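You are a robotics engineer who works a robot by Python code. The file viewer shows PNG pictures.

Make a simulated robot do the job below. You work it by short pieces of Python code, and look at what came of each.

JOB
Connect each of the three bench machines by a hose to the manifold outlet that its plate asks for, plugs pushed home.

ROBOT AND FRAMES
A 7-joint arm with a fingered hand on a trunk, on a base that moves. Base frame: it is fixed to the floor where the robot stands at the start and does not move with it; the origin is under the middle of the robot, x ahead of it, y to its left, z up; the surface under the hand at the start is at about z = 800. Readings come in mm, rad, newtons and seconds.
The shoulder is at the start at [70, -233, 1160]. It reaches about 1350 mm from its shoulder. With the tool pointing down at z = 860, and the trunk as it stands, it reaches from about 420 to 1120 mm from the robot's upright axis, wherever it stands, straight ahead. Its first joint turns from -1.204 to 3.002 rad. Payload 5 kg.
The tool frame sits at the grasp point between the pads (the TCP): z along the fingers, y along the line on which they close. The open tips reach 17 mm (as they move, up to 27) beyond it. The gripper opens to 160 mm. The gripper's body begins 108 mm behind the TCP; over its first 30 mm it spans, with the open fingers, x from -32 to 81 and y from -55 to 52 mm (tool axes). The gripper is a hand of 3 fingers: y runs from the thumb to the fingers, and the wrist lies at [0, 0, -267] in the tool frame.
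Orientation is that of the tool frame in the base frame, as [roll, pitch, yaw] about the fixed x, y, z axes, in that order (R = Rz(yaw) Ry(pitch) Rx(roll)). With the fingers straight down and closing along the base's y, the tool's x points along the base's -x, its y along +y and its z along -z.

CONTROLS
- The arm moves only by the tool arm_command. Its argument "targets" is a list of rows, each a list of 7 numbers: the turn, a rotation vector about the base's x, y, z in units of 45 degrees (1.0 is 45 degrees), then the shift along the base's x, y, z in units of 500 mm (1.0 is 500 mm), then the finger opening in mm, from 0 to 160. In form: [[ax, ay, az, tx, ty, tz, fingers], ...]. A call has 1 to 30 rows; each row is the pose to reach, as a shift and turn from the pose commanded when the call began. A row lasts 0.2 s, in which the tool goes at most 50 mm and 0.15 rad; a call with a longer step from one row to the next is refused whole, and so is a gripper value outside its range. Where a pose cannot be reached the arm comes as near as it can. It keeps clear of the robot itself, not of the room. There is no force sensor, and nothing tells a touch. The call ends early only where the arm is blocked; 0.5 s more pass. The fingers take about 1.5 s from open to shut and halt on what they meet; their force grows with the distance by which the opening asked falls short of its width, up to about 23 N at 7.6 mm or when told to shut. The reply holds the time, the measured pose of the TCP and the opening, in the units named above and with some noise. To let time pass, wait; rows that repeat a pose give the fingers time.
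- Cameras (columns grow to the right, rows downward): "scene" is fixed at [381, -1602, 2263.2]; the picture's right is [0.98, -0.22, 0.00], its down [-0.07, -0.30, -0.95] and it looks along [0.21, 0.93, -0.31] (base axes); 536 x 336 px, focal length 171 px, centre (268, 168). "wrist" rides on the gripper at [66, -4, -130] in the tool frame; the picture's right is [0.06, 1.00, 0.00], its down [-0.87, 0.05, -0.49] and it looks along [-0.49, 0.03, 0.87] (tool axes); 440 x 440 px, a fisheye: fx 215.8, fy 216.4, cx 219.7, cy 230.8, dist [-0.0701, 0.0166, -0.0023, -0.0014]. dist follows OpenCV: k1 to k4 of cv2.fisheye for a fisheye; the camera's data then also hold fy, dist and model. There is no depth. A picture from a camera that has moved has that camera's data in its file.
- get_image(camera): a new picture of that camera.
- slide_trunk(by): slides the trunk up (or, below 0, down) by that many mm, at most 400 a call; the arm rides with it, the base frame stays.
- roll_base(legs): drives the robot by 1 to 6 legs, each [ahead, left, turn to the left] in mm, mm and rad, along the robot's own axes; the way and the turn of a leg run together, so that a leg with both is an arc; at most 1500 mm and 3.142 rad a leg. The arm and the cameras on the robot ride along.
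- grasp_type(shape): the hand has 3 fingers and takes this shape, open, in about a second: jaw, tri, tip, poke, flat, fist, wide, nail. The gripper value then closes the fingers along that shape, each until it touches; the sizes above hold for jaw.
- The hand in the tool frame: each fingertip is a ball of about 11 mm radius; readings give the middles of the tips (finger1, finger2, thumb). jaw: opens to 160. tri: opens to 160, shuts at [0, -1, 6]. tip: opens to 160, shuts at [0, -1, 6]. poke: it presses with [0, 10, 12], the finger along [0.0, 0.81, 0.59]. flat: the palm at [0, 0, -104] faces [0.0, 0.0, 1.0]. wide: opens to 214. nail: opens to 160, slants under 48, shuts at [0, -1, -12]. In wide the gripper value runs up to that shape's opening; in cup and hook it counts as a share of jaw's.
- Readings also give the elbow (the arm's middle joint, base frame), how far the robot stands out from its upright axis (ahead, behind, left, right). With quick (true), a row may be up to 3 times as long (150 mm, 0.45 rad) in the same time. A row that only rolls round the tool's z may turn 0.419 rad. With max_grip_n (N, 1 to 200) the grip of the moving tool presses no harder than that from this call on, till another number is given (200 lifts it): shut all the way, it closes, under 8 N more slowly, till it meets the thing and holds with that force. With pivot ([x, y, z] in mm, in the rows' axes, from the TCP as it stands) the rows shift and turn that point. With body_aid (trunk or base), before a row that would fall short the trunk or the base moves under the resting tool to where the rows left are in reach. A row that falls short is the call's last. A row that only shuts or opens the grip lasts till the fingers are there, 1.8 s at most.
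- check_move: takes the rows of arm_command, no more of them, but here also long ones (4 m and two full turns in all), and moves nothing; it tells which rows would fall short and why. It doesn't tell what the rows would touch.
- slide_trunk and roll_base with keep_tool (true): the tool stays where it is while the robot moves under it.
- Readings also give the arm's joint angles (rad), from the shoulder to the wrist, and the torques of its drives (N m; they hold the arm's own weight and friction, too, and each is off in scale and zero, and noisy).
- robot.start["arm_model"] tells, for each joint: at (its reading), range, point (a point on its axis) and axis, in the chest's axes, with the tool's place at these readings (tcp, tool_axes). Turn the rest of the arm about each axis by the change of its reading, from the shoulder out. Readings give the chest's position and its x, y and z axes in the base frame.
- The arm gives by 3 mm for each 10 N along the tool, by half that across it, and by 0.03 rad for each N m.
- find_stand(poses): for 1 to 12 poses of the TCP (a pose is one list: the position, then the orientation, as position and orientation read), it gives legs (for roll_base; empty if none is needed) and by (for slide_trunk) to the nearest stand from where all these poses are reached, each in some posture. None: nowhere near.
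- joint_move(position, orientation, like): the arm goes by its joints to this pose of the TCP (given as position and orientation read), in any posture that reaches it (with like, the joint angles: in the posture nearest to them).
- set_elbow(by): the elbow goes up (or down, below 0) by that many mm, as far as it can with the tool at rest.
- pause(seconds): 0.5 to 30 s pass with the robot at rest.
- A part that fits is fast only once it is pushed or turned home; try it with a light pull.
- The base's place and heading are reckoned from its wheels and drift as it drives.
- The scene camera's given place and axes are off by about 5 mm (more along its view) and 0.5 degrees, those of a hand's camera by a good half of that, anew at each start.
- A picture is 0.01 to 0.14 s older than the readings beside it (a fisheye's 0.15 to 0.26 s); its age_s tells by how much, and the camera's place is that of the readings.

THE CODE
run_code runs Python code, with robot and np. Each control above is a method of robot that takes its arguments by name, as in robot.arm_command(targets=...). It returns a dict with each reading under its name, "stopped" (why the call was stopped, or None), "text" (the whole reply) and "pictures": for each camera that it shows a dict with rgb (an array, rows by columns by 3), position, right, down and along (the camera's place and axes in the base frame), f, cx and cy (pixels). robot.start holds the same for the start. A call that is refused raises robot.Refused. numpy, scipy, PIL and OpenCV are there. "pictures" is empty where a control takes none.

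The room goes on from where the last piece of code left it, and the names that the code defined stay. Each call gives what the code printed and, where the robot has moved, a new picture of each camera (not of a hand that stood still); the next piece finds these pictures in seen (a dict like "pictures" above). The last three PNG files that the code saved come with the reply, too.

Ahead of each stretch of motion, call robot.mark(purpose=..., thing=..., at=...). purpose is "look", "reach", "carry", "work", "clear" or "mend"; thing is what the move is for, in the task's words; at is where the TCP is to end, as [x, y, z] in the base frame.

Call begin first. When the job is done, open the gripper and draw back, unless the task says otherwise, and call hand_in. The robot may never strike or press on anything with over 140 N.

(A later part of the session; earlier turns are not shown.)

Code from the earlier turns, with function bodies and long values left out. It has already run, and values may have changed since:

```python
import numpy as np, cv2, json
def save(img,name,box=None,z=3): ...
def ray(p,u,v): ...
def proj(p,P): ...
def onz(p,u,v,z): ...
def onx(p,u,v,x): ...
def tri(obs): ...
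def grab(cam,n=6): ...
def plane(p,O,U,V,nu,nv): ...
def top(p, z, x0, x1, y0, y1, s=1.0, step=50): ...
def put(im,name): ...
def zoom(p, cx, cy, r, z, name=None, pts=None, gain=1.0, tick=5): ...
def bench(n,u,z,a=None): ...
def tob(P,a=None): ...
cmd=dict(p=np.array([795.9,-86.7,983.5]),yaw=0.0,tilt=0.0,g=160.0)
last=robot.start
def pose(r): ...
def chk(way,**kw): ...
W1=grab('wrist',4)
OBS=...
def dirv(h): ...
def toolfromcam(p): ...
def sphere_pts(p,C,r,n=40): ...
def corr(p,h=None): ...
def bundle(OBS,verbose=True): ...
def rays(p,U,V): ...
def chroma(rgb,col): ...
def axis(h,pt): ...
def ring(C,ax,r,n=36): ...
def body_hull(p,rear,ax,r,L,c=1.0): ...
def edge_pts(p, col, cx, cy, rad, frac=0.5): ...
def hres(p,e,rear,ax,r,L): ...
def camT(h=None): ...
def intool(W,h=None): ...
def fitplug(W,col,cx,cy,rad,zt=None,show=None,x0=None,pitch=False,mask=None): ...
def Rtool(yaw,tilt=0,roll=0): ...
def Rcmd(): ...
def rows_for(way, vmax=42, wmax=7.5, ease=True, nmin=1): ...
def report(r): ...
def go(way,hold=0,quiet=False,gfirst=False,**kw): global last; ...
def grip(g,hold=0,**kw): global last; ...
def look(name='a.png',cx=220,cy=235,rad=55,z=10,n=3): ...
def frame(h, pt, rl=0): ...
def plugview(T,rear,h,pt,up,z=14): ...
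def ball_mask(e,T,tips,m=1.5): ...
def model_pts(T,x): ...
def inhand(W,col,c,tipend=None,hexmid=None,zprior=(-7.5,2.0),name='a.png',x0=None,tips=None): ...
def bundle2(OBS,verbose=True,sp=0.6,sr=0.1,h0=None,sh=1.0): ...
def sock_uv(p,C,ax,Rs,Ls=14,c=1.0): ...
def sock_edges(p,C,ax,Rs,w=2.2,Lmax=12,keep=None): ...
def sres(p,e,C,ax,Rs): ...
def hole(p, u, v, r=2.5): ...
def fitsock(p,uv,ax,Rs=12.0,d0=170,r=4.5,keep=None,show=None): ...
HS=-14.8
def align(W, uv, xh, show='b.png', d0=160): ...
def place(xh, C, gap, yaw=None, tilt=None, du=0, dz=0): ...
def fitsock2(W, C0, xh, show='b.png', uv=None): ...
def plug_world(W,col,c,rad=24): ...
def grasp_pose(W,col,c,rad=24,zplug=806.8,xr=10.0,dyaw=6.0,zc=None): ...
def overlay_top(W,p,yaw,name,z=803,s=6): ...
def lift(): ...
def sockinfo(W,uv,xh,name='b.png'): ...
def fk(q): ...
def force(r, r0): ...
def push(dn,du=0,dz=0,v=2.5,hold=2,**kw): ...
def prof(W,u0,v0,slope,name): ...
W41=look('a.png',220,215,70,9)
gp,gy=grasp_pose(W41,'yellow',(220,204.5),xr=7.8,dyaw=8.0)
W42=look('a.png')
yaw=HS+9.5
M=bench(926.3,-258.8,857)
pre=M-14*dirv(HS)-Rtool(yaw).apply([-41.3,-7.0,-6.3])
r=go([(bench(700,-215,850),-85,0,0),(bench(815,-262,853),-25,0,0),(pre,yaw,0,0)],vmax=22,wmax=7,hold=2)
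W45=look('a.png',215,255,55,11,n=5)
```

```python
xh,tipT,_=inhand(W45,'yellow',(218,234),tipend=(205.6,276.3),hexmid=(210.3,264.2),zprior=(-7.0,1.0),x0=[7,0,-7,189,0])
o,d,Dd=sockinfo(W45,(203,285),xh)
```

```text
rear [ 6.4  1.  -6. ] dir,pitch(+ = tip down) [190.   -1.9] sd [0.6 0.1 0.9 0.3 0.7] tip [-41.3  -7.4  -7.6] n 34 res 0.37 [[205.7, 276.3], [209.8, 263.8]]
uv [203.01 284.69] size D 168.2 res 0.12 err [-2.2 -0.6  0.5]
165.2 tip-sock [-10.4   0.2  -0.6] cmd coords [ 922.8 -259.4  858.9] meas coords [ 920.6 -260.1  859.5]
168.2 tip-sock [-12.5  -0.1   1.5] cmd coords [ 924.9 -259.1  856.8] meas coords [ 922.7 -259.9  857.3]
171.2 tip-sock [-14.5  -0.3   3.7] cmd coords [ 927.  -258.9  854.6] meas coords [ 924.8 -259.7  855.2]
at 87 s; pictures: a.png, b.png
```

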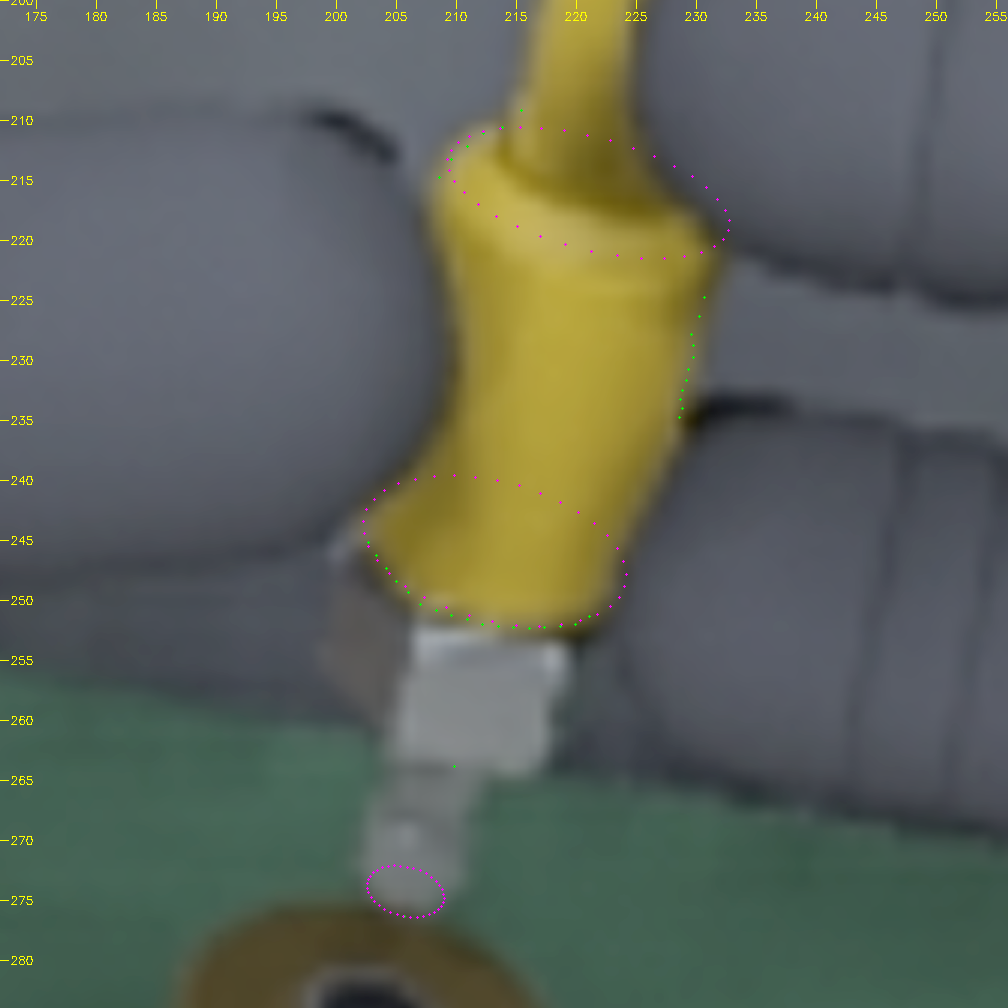

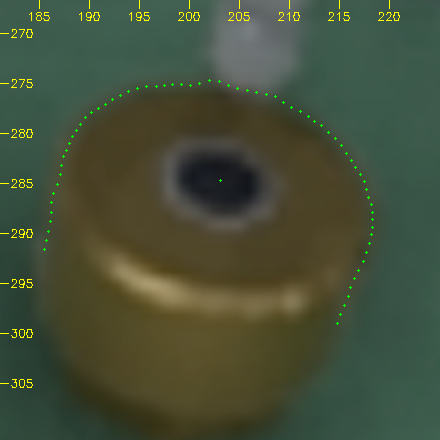

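```python
C=o+d*Dd; r_free=last
w1=place(xh,C,3.0,yaw=HS+10,tilt=-1.0,dz=0.3); w2=place(xh,C,-4.5,yaw=HS+10,tilt=-1.0,dz=0.3)
robot.mark(purpose='work',thing='yellow plug into the button press inlet',at=[float(v) for v in w2[0]+10*dirv(HS)])
r=go([w1,w2],vmax=3.5,ease=False,hold=2); F=force(r,r_free)
W46=look('a.png',210,258,32,18)
```

```text
t 88.1 stopped None pos [ 785.7 -478.9  849.9] err [-4.2  1.1 -0.3] rot err [-0.21 -0.07  0.24] grip 6.2
 tips [[14.7, 13.1, -10.9], [-14.8, 14.3, -11.5], [0.1, -16.4, -12.9]] q [2.091, 0.904, -2.269, 1.648, -1.279, 0.295, 0.756] tau [51.78, -20.75, 14.39, -9.74, 2.04, -2.83, 0.66]
 force (n,u,z) [ 8.4 -0.9  4.2]
at 88 s; pictures: scene, wrist, a.png
```

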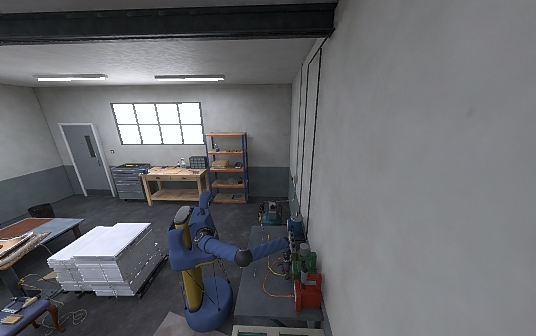

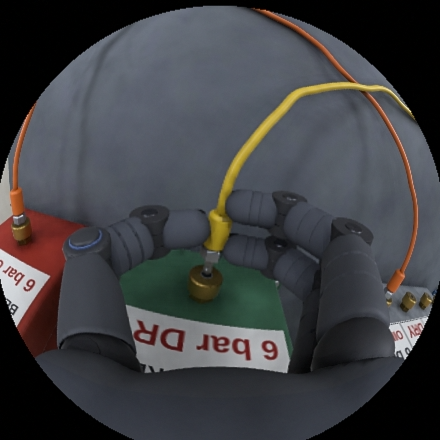

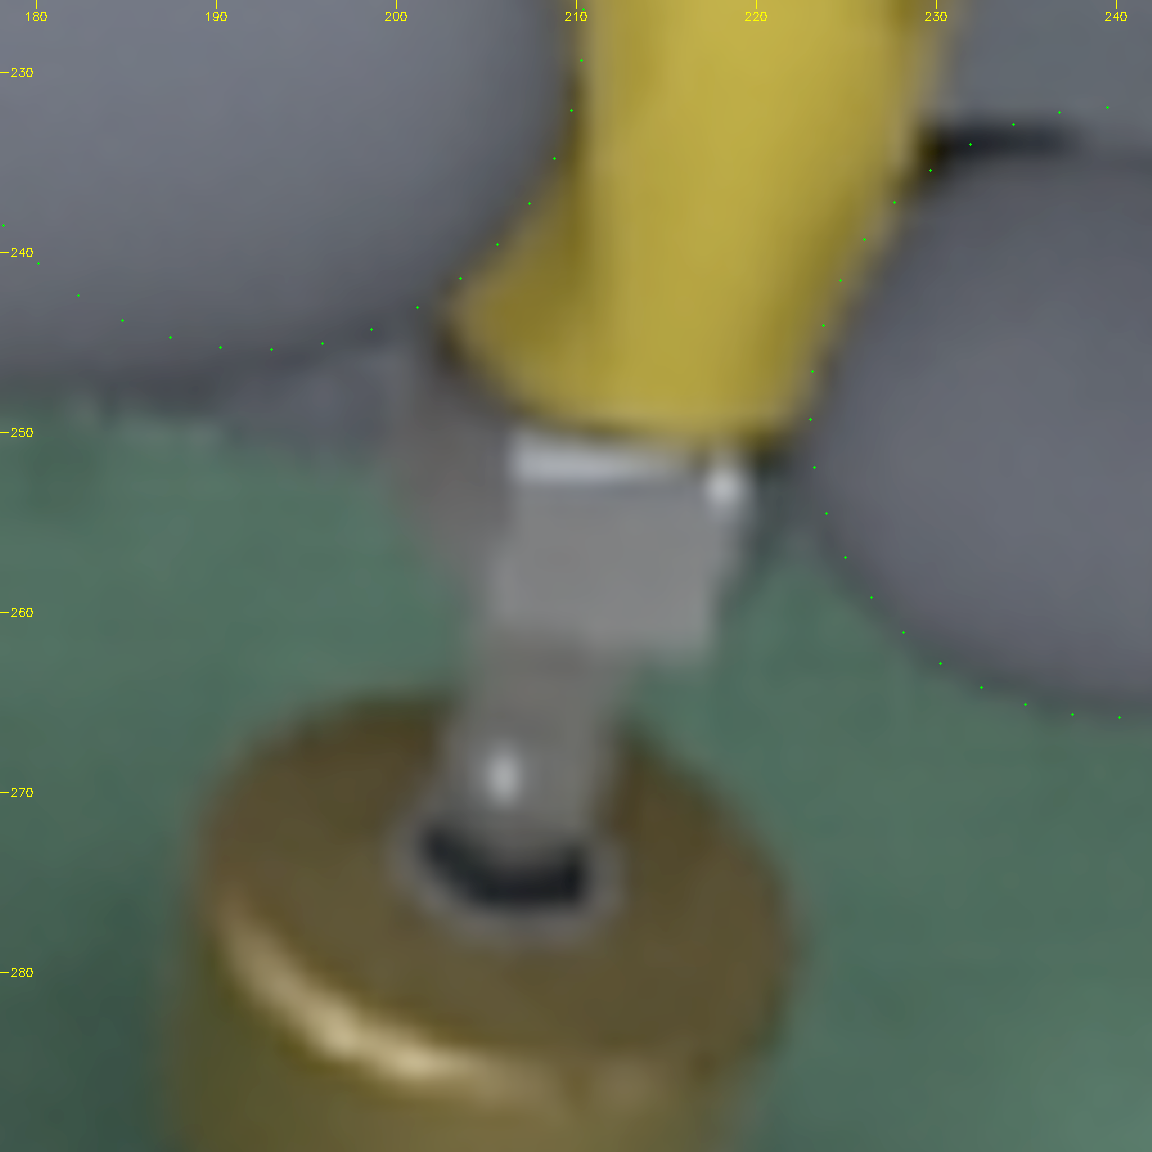

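```python
p0=cmd['p'].copy()
r=go([(p0+bench(-4,0,0.4,HS),cmd['yaw'],cmd['tilt'],0),(p0+bench(-4.2,0,1.9,HS),cmd['yaw'],cmd['tilt'],0)],vmax=4,ease=False,hold=2); F=force(r,r_free)
W47=look('a.png',210,258,32,18)
```

```text
t 89.4 stopped None pos [ 785.4 -479.3  852.5] err [-0.5 -0.4  0.4] rot err [-0.11 -0.19  0.13] grip 5.5
 tips [[14.7, 13.1, -10.9], [-14.8, 14.3, -11.5], [0.0, -16.8, -12.8]] q [2.096, 0.908, -2.265, 1.655, -1.285, 0.293, 0.759] tau [46.56, -20.61, 13.11, -3.24, 0.35, -0.96, 0.61]
 force (n,u,z) [-0.6 -0.3  0.5]
at 89 s; pictures: scene, wrist, a.png
```

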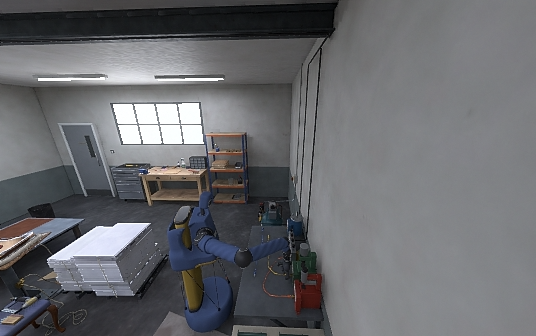

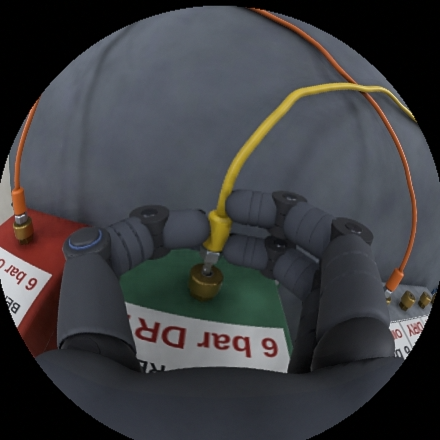

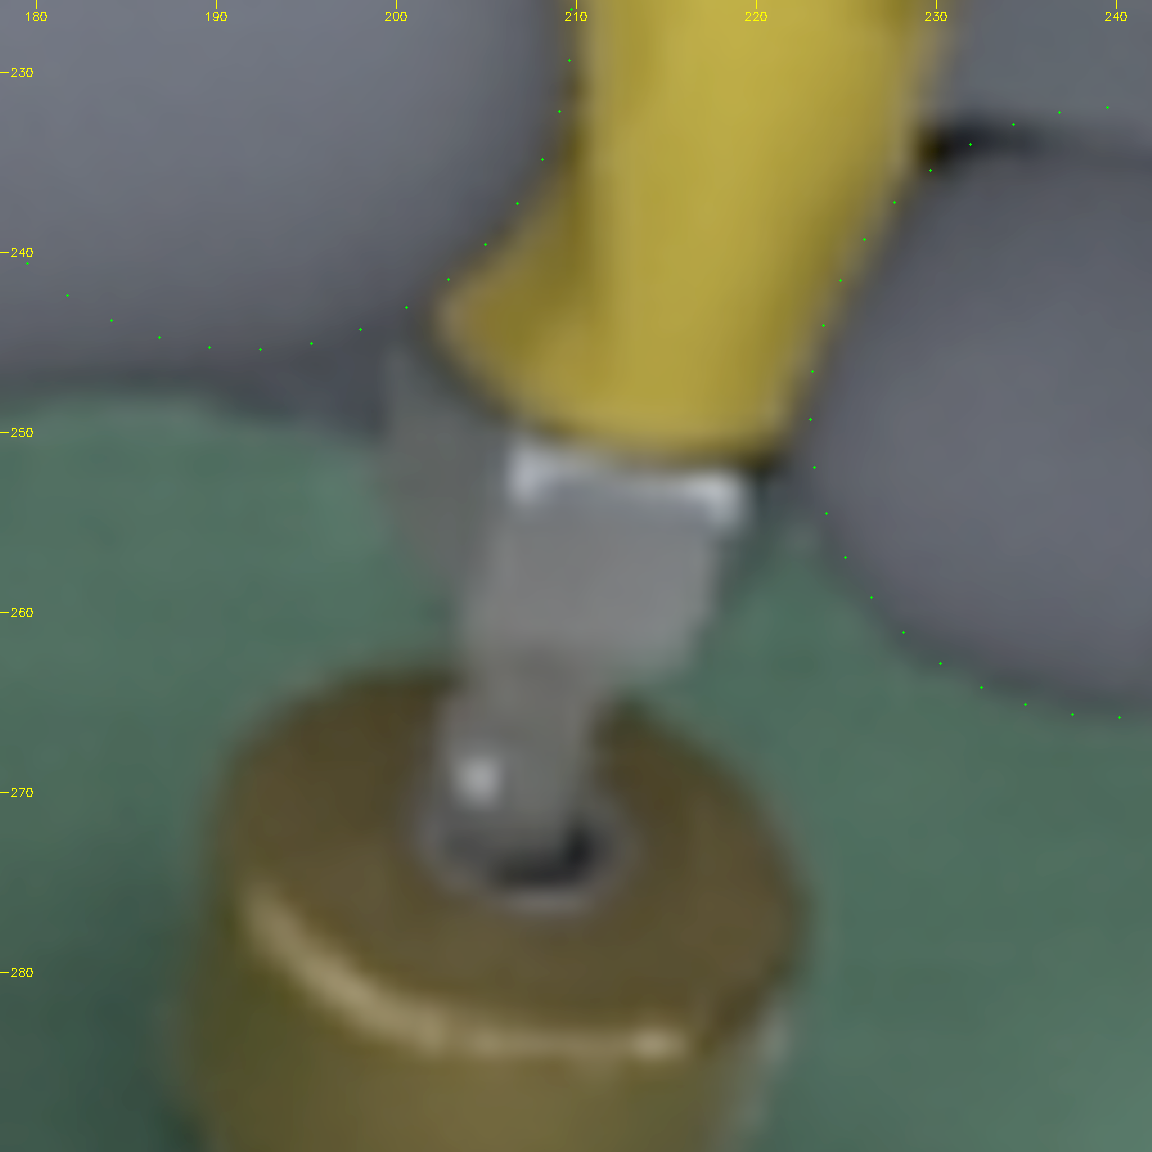

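```python
p0=cmd['p'].copy()
r=go([(p0+bench(1,0.7,0,HS),cmd['yaw'],cmd['tilt'],0),(p0+bench(6,0.7,0,HS),cmd['yaw'],cmd['tilt'],0)],vmax=2.1,ease=False,hold=1); F=force(r,r_free)
W48=look('a.png',210,258,32,18)
```

```text
t 90.5 stopped None pos [ 790.6 -480.   854.5] err [-1.3 -0.2  2.4] rot err [-0.16 -0.13  0.18] grip 5.7
 tips [[14.7, 13.1, -10.9], [-14.6, 13.6, -11.8], [0.1, -16.1, -12.6]] q [2.093, 0.901, -2.264, 1.637, -1.286, 0.298, 0.749] tau [48.71, -19.73, 16.2, -6.57, 1.19, -1.8, 0.79]
 force (n,u,z) [ 3.6 -0.4  3.4]
at 91 s; pictures: scene, wrist, a.png
```

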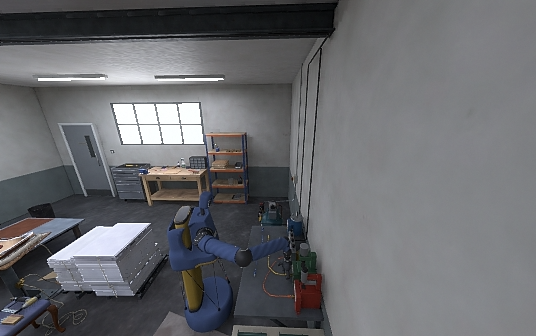

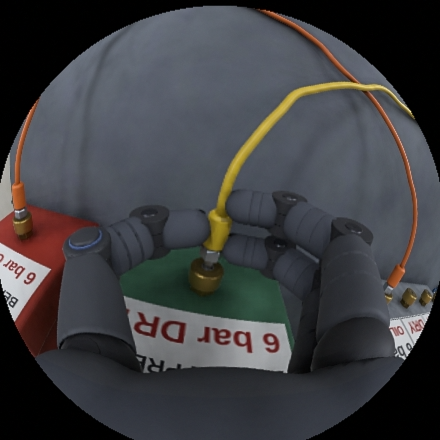

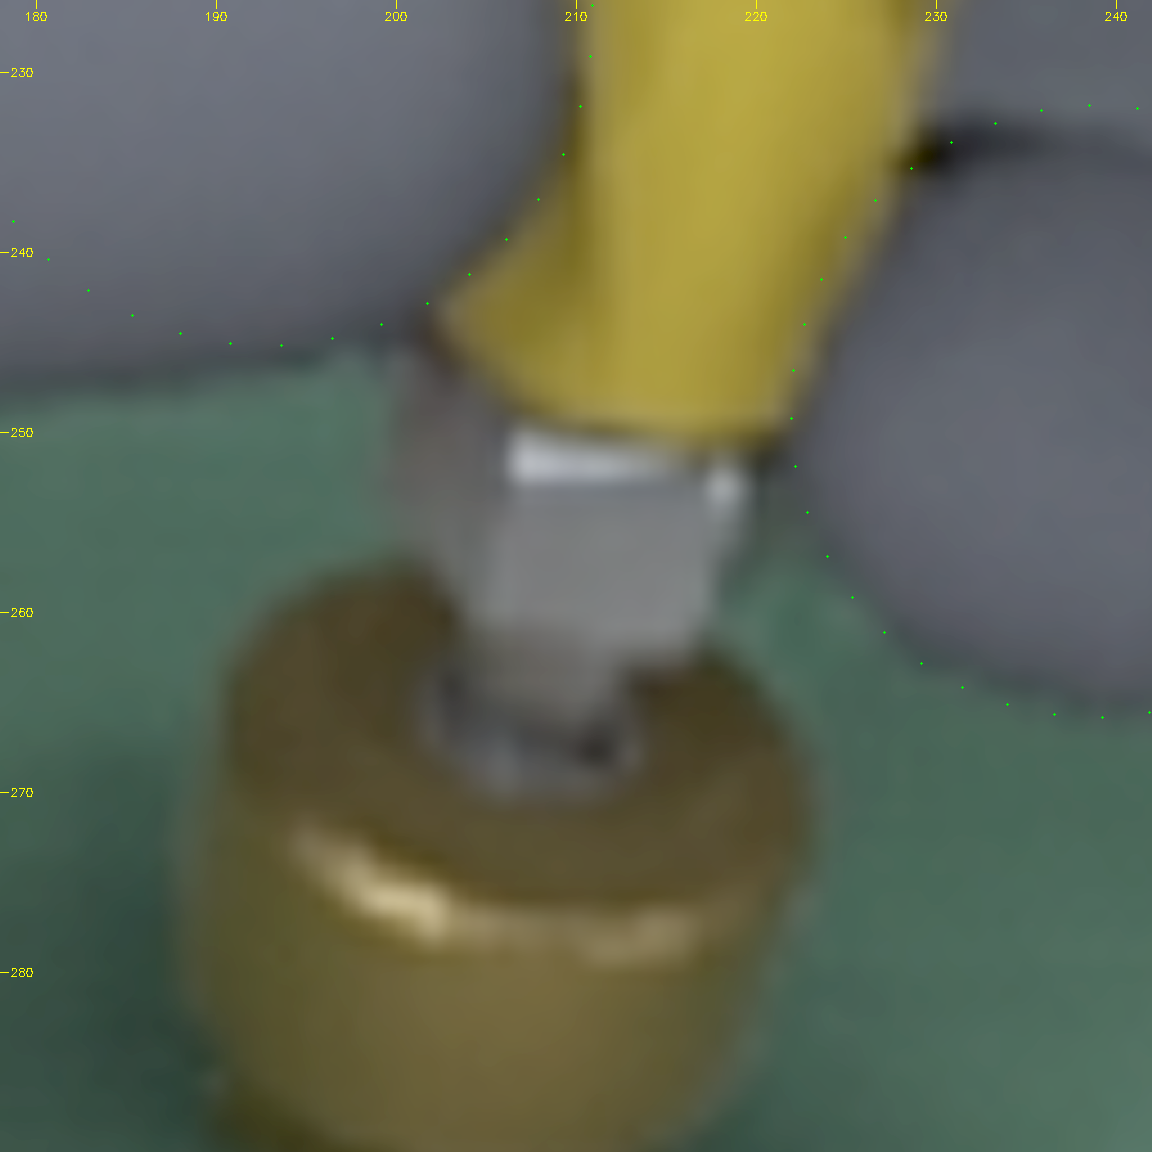

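```python
p0=cmd['p'].copy()
R0=[0,0,0]
steps=[0.5,1.5,4,7,10,12.5,14.5,16.5,16.5,16.5]
r=robot.arm_command(targets=[[0,0,0]+[float(v) for v in bench(s_,0,0,HS)/500]+[0.0] for s_ in steps],max_grip_n=20); last=r
cmd['p']=p0+bench(steps[-1],0,0,HS); report(r); F=force(r,r_free)
W49=look('a.png',212,245,40,14,n=5)
```

```text
t 92.6 stopped None pos [ 800.9 -482.6  852.1] err [-6.9  1.4 -0. ] rot err [-0.24 -0.41  0.19] grip 5.0
 tips [[14.7, 13.1, -10.9], [-14.6, 13.6, -11.8], [0.6, -13.9, -14.2]] q [2.087, 0.88, -2.278, 1.606, -1.269, 0.311, 0.738] tau [55.08, -25.0, 19.22, -17.3, 4.5, -4.43, 0.76]
 force (n,u,z) [18.1  0.7  8.5]
at 93 s; pictures: scene, wrist, a.png
```

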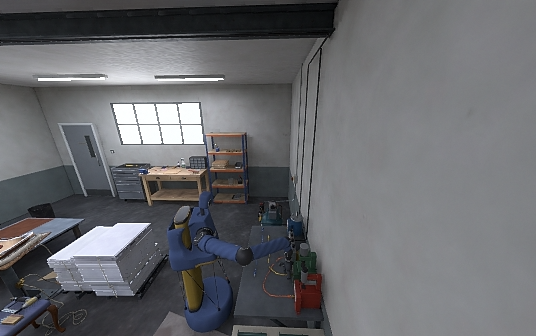

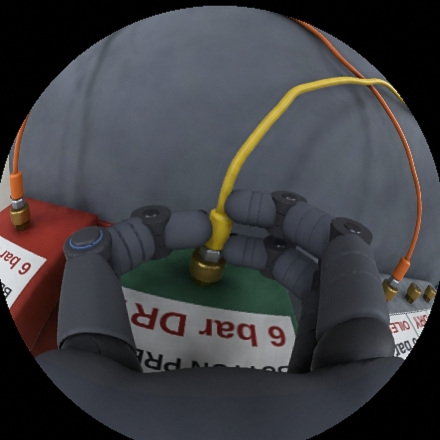

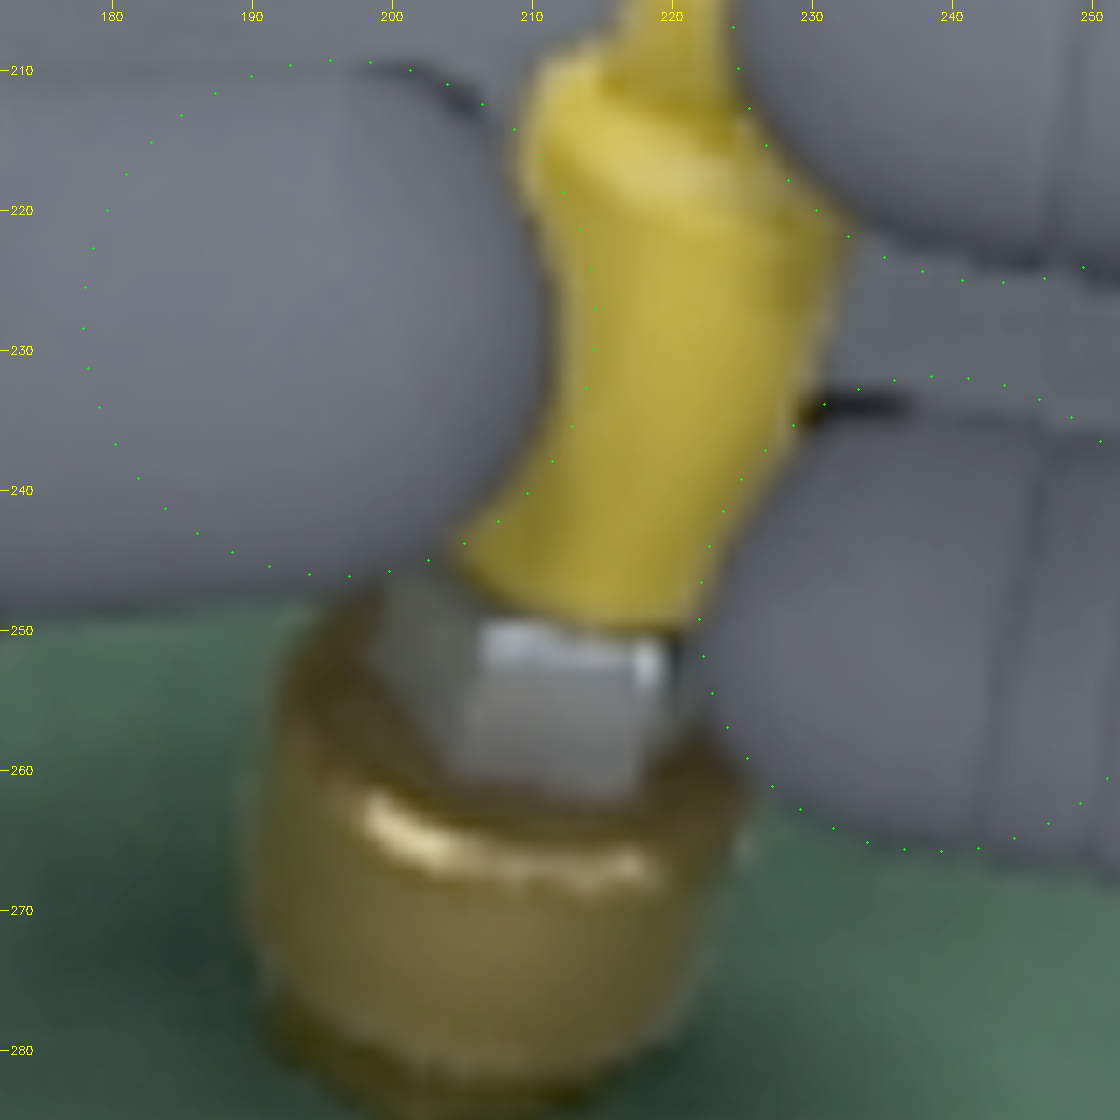

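```python
def seq(steps,**kw):
    global last
    p0=cmd['p'].copy()
    r=robot.arm_command(targets=[[0,0,0]+[float(v) for v in bench(s_,0,0,HS)/500]+[0.0] for s_ in steps],**kw); last=r
    cmd['p']=p0+bench(steps[-1],0,0,HS); report(r); return force(r,r_free)
F=seq([2.5,2.5,-1,-5,-8.5,-11,-11,-11])
W50=look('a.png',212,245,40,14,n=5)
```

```text
t 94.4 stopped None pos [ 799.8 -482.   853.7] err [ 2.6 -0.8  1.6] rot err [-0.13 -0.42  0.18] grip 5.1
 tips [[14.9, 11.6, -10.6], [-14.6, 13.6, -11.8], [0.6, -13.9, -14.2]] q [2.091, 0.888, -2.272, 1.618, -1.276, 0.305, 0.742] tau [46.2, -20.31, 11.36, 1.82, -0.86, 0.89, 0.69]
 force (n,u,z) [-8.5  1.3  0.9]
at 94 s; pictures: scene, wrist, a.png
```

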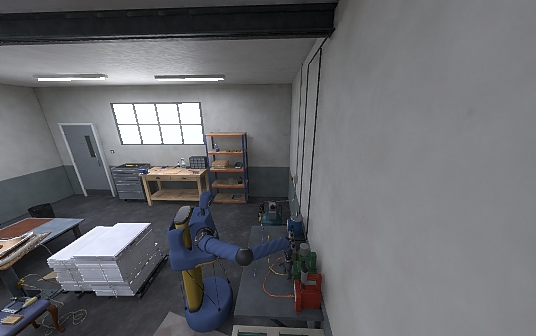

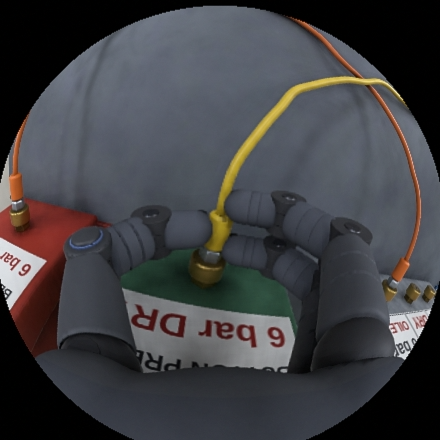

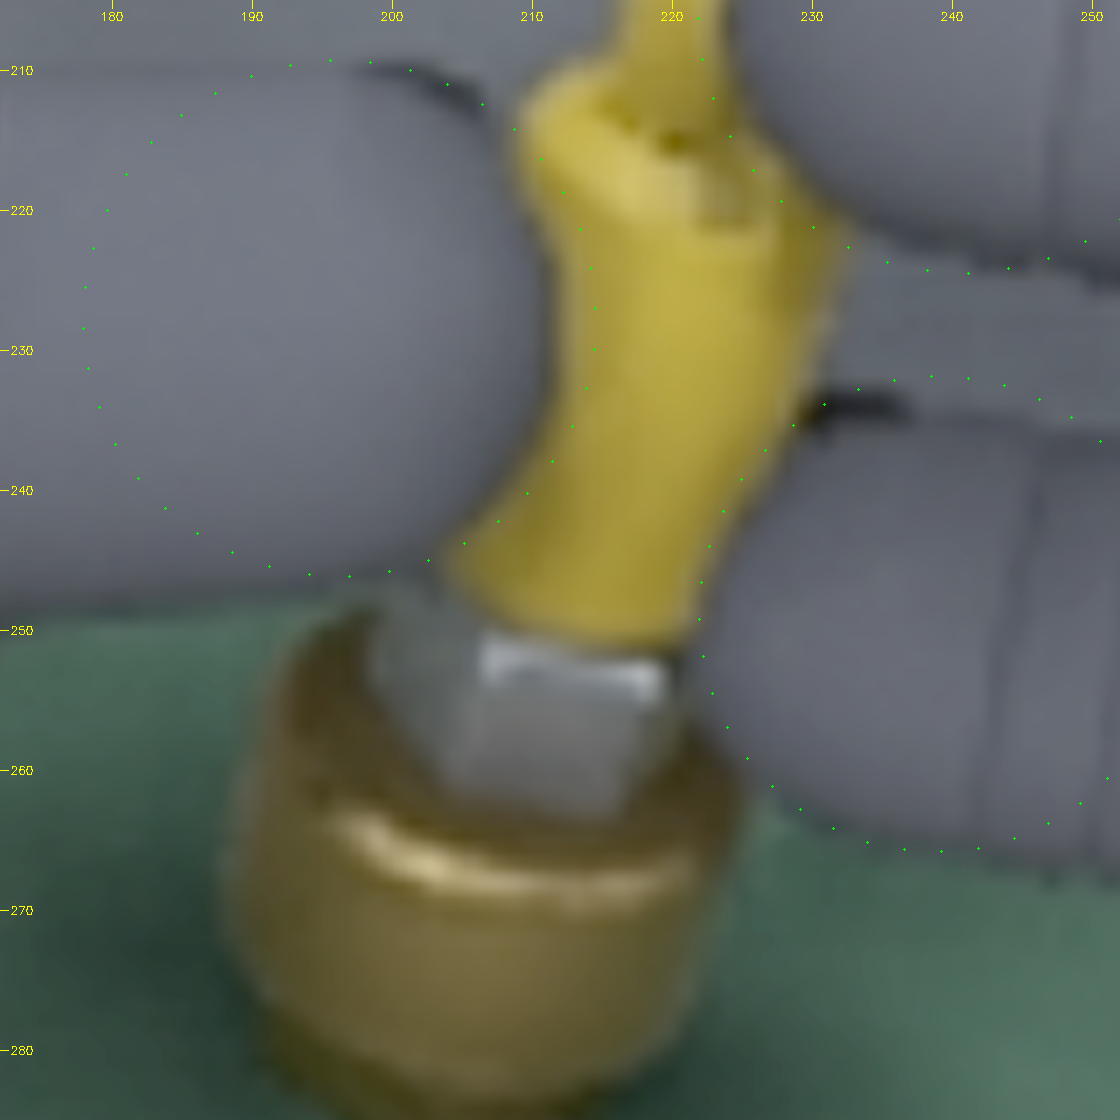

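```python
W50=grab('wrist',10)
put(np.hstack([zoom(W50,19,203,24,14,gain=1.5),zoom(W50,397,280,24,14,gain=1.5)]),'a.png')
S4=grab('scene',10)
put(top(S4,805,450,1050,-800,400,1.15,100),'b.png')
zoom(S4,272,255,42,12,'c.png',gain=1.5,tick=10)
```

```text
at 94 s; pictures: a.png, b.png, c.png
```

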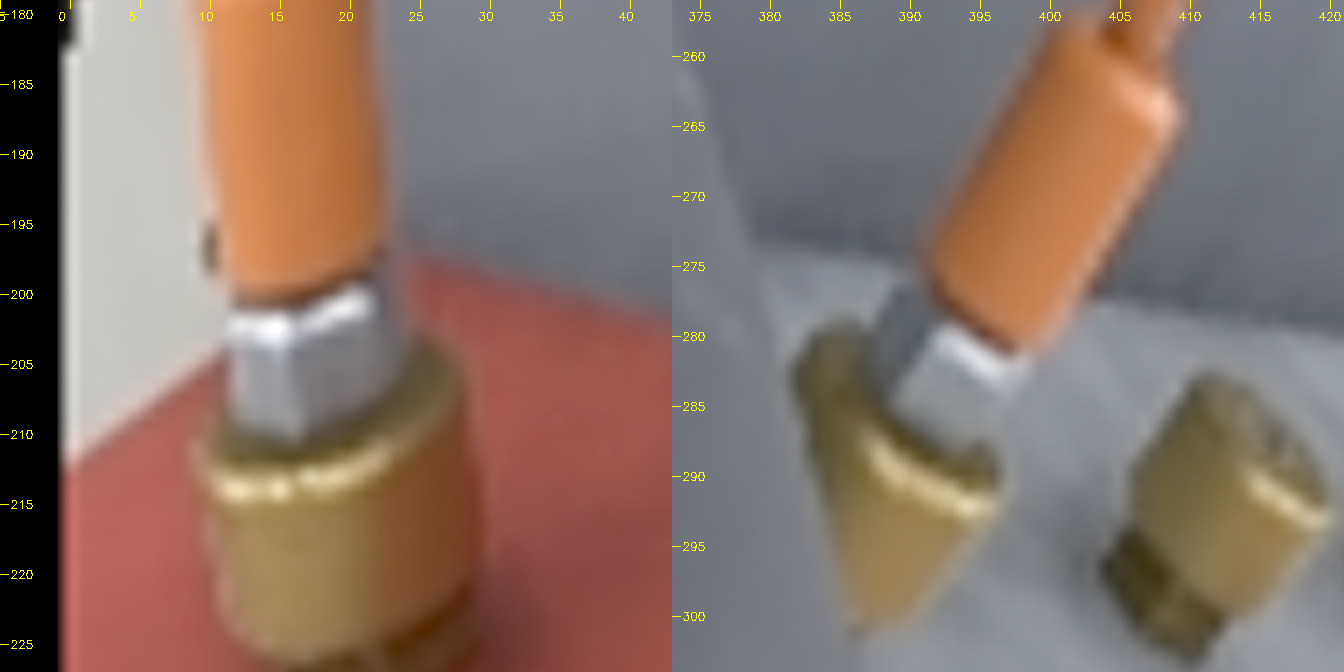

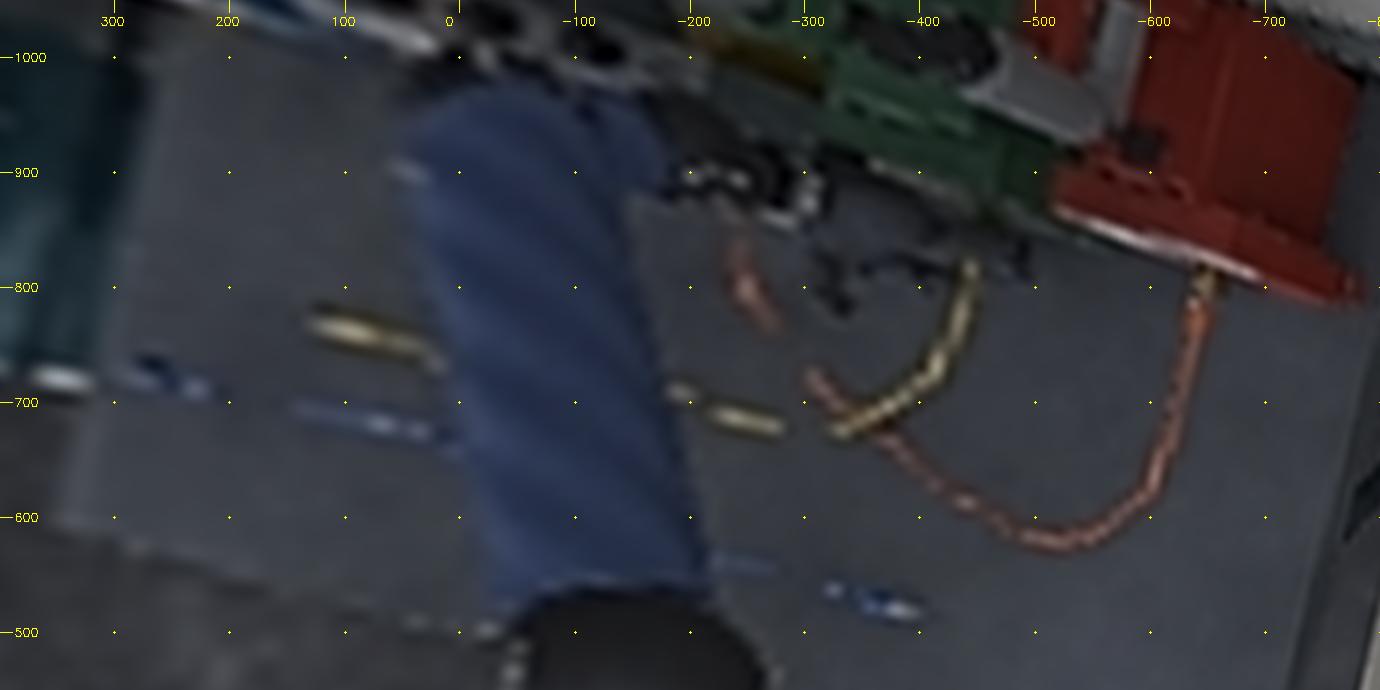

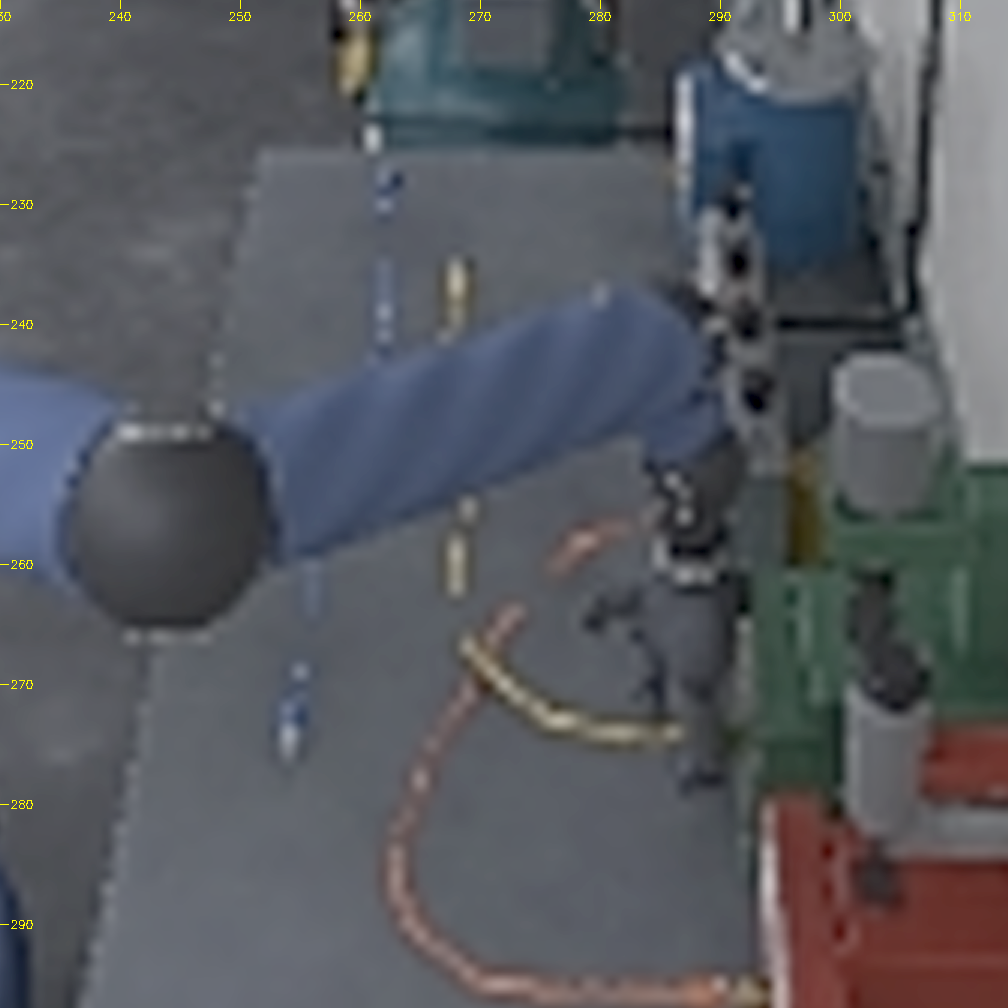

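```python
robot.mark(purpose='clear',thing='yellow plug in the button press',at=[float(v) for v in cmd['p']+[0,0,26]])
r=go([(cmd['p']+bench(3,0,0,HS),cmd['yaw'],cmd['tilt'],30)],nmin=1,hold=1,max_grip_n=200,quiet=True)
Wg=grab('wrist',5)
b0=tob(cmd['p']); G=np.array([756,100,0])
robot.mark(purpose='reach',thing='yellow hose, left plug',at=[756,100,798])
r=go([(bench(b0[0]-5,b0[1],b0[2]+26),cmd['yaw'],-1,30),(bench(835,-160,912),8,0,28),(bench(740,160,900),55,0,25),([G[0],G[1],842],84,0,25)],hold=2)
W51=look('a.png',220,215,70,9)
```

```text
t 99.4 stopped None pos [757.  101.8 844. ] err [1.  1.8 2. ] rot err [-0.33  0.13  0.03] grip 26.0
 tips [[15.4, 23.1, -11.0], [-14.4, 22.8, -12.5], [0.2, -25.1, -13.3]] q [2.0, 0.124, -2.08, 1.672, -1.08, 0.374, 0.066] tau [54.86, 7.94, 12.29, -5.66, 0.39, -0.95, 0.79]
at 99 s; pictures: scene, wrist, a.png
```

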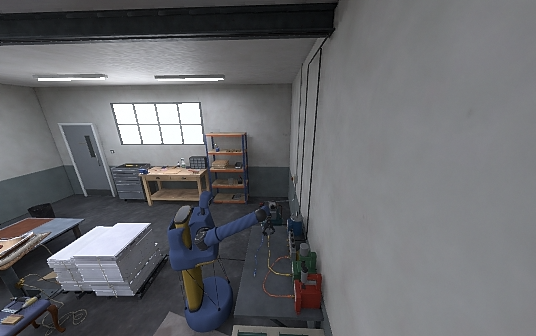

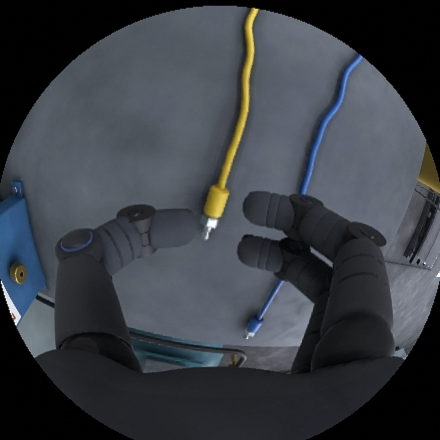

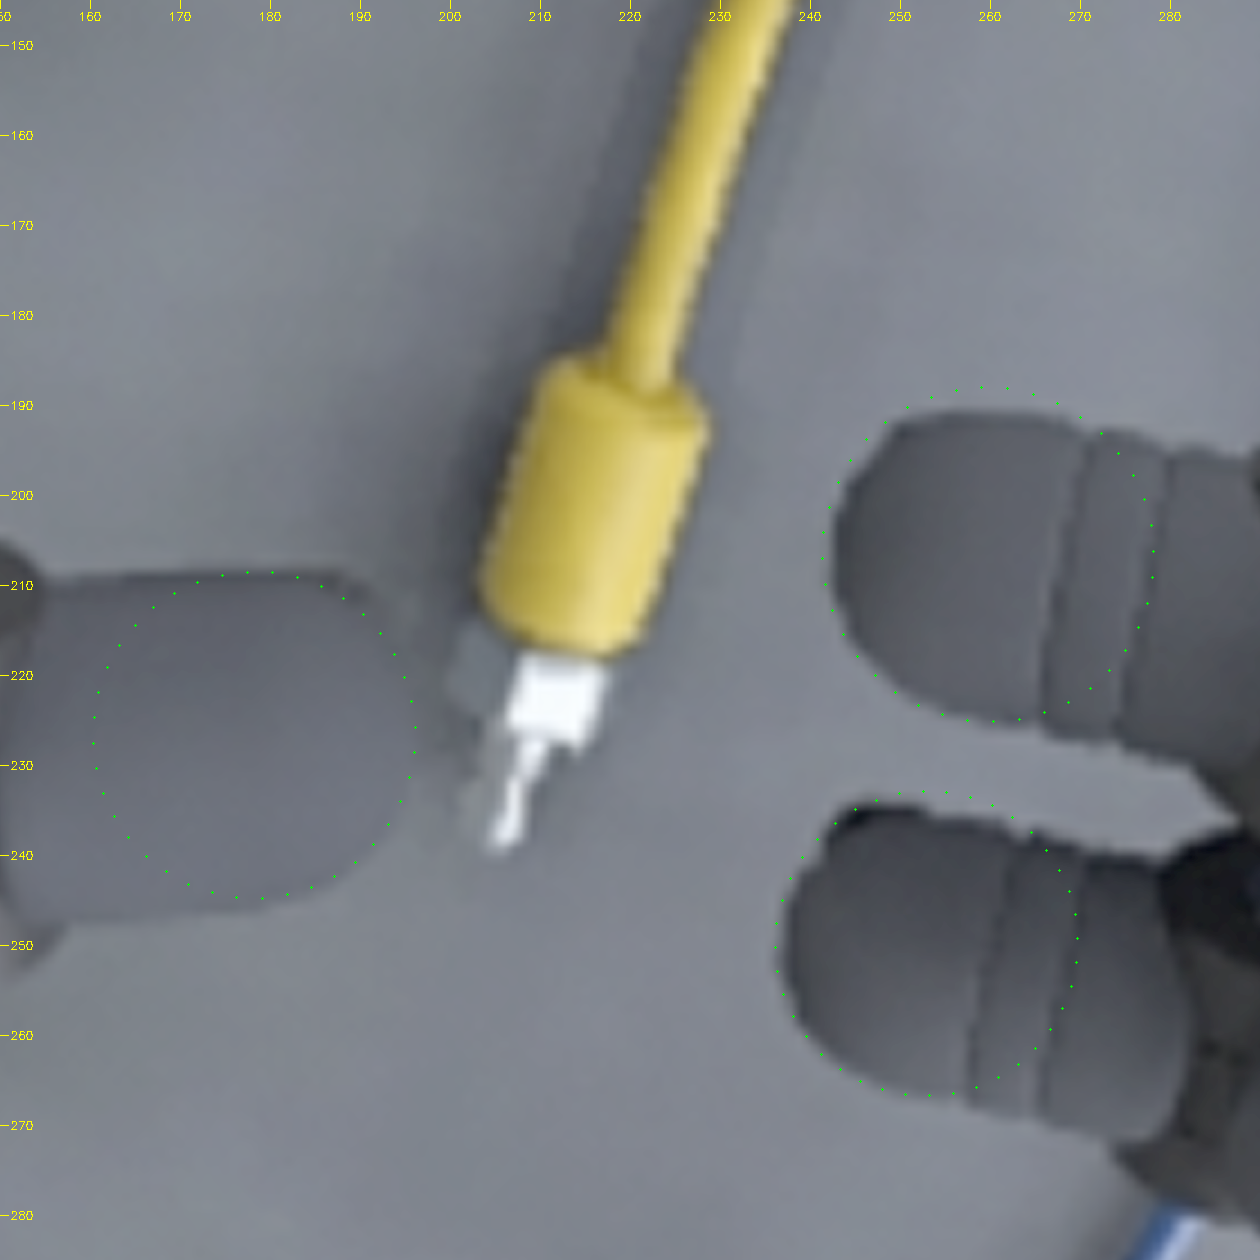

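```python
put(np.hstack([zoom(W51,19,273,14,18,gain=1.4),zoom(W1,436,255,14,18,gain=1.4)]),'b.png')
gp,gy=grasp_pose(W51,'yellow',(216,201.5),xr=8.3,dyaw=8.0)
r=go([(gp+[0,0,18],gy,0,25),(gp,gy,0,25)],vmax=13,hold=2)
W52=look('a.png'); x,a=plug_world(W52,'yellow',(218,232),30)
```

```text
rear [ 9.83 -0.06 37.42] dir [192.9   0. ] r,L 7.5 24.2 res 0.18 85
 measured z of plug 807.5 tool [756.3 100.9 844.9] err [0.3 0.9 2.9]
rear [ 9.11 -0.17 38.13] dir [192.9   0. ] r,L 7.64 23.62 res 0.09 85
 heading 71.1 grasp [756.4  99.1 794.2] 79.1
t 101.3 stopped None pos [755.7  98.3 797.6] err [-0.7 -0.8  3.4] rot err [0.08 0.14 0.2 ] grip 26.6
 tips [[16.3, 23.4, -12.2], [-14.4, 22.8, -12.5], [0.2, -25.1, -13.3]] q [1.944, 0.122, -2.1, 1.669, -1.054, 0.316, 0.147] tau [50.32, 4.01, 9.01, -4.5, 0.9, -0.89, 0.61]
rear [ 6.35 -1.33 -9.2 ] dir [188.9   0. ] r,L 7.5 24.2 res 0.2 85
 measured z of plug 807.2 tool [755.1  97.5 798. ] err [-1.3 -1.6  3.8]
at 101 s; pictures: scene, wrist, b.png, a.png
```

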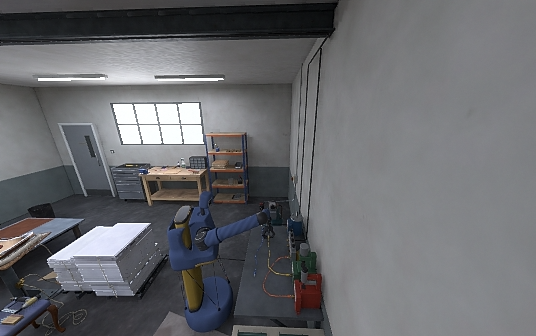

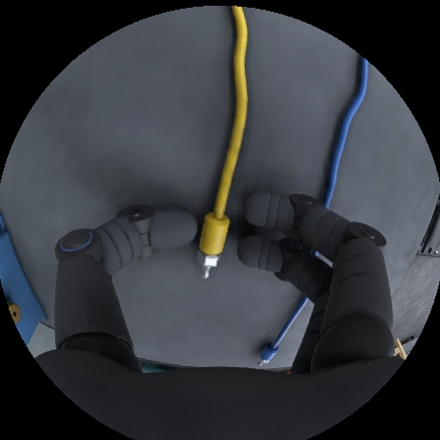

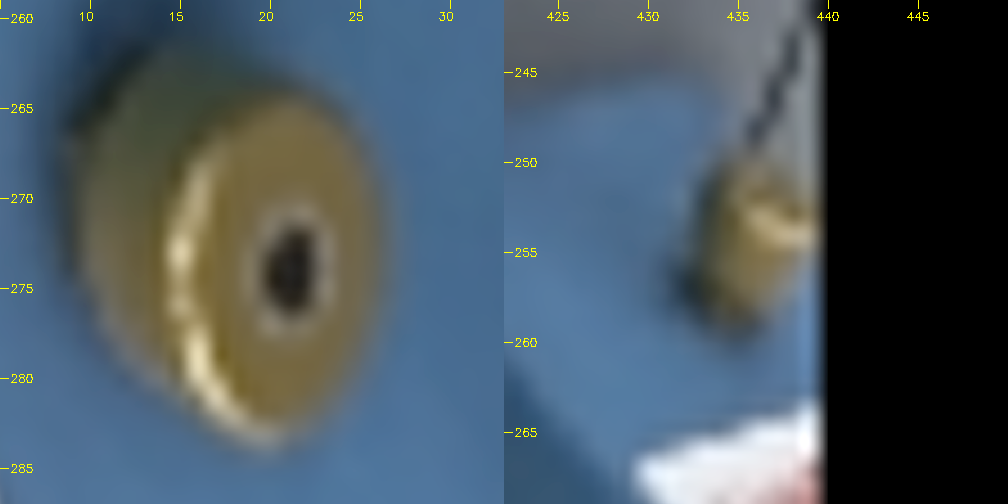

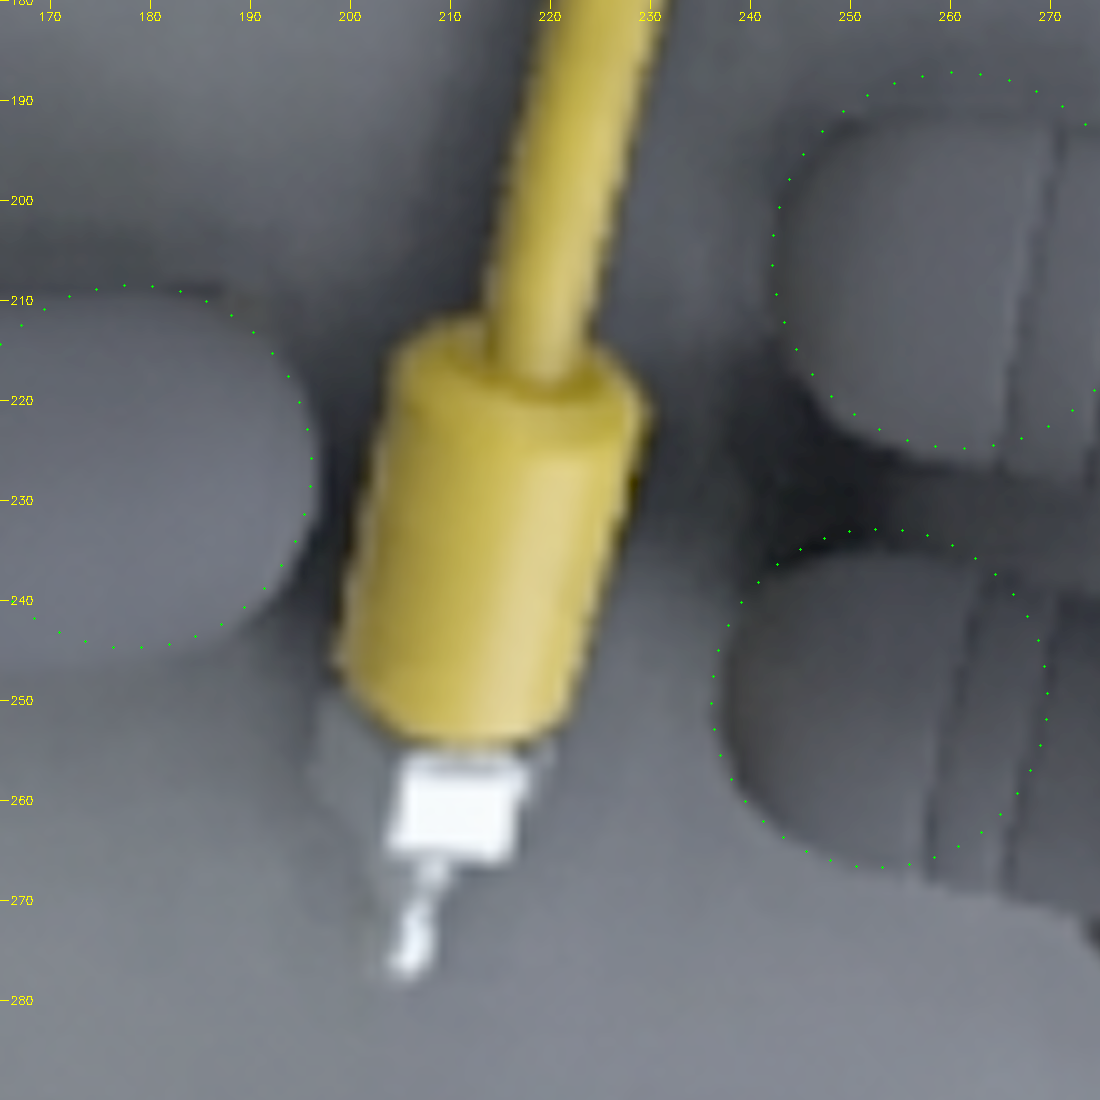

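```python
r=go([(cmd['p']+Rcmd().apply([-1.0,-1.5,0]),cmd['yaw'],0,0)],nmin=1,hold=6,max_grip_n=12)
W53=look('b.png')
robot.mark(purpose='carry',thing='yellow hose plug to the 6 bar DRY outlet',at=[868,-124,852])
if r['grip_width']>7: g=lift()
W54=look('a.png')
```

```text
t 102.8 stopped None pos [756.4 101.6 798. ] err [-1.6  1.8  3.8] rot err [0.09 0.19 0.26] grip 10.2
 tips [[15.1, 13.7, -13.2], [-14.6, 12.9, -13.7], [0.0, -17.1, -13.5]] q [1.943, 0.12, -2.1, 1.663, -1.054, 0.319, 0.145] tau [52.51, 5.16, 10.21, -4.91, 0.74, -0.84, 0.59]
t 104.0 stopped None pos [756.9 101.2 817.8] err [-1.1  1.4  1.6] rot err [0.09 0.19 0.26] grip 9.3
 tips [[14.7, 14.5, -12.0], [-15.2, 14.0, -12.8], [0.0, -17.1, -13.5]] q [1.963, 0.126, -2.084, 1.669, -1.072, 0.337, 0.145] tau [55.47, 5.93, 11.62, -7.09, 0.57, -0.82, 0.74]
at 104 s; pictures: scene, wrist, b.png, a.png
```

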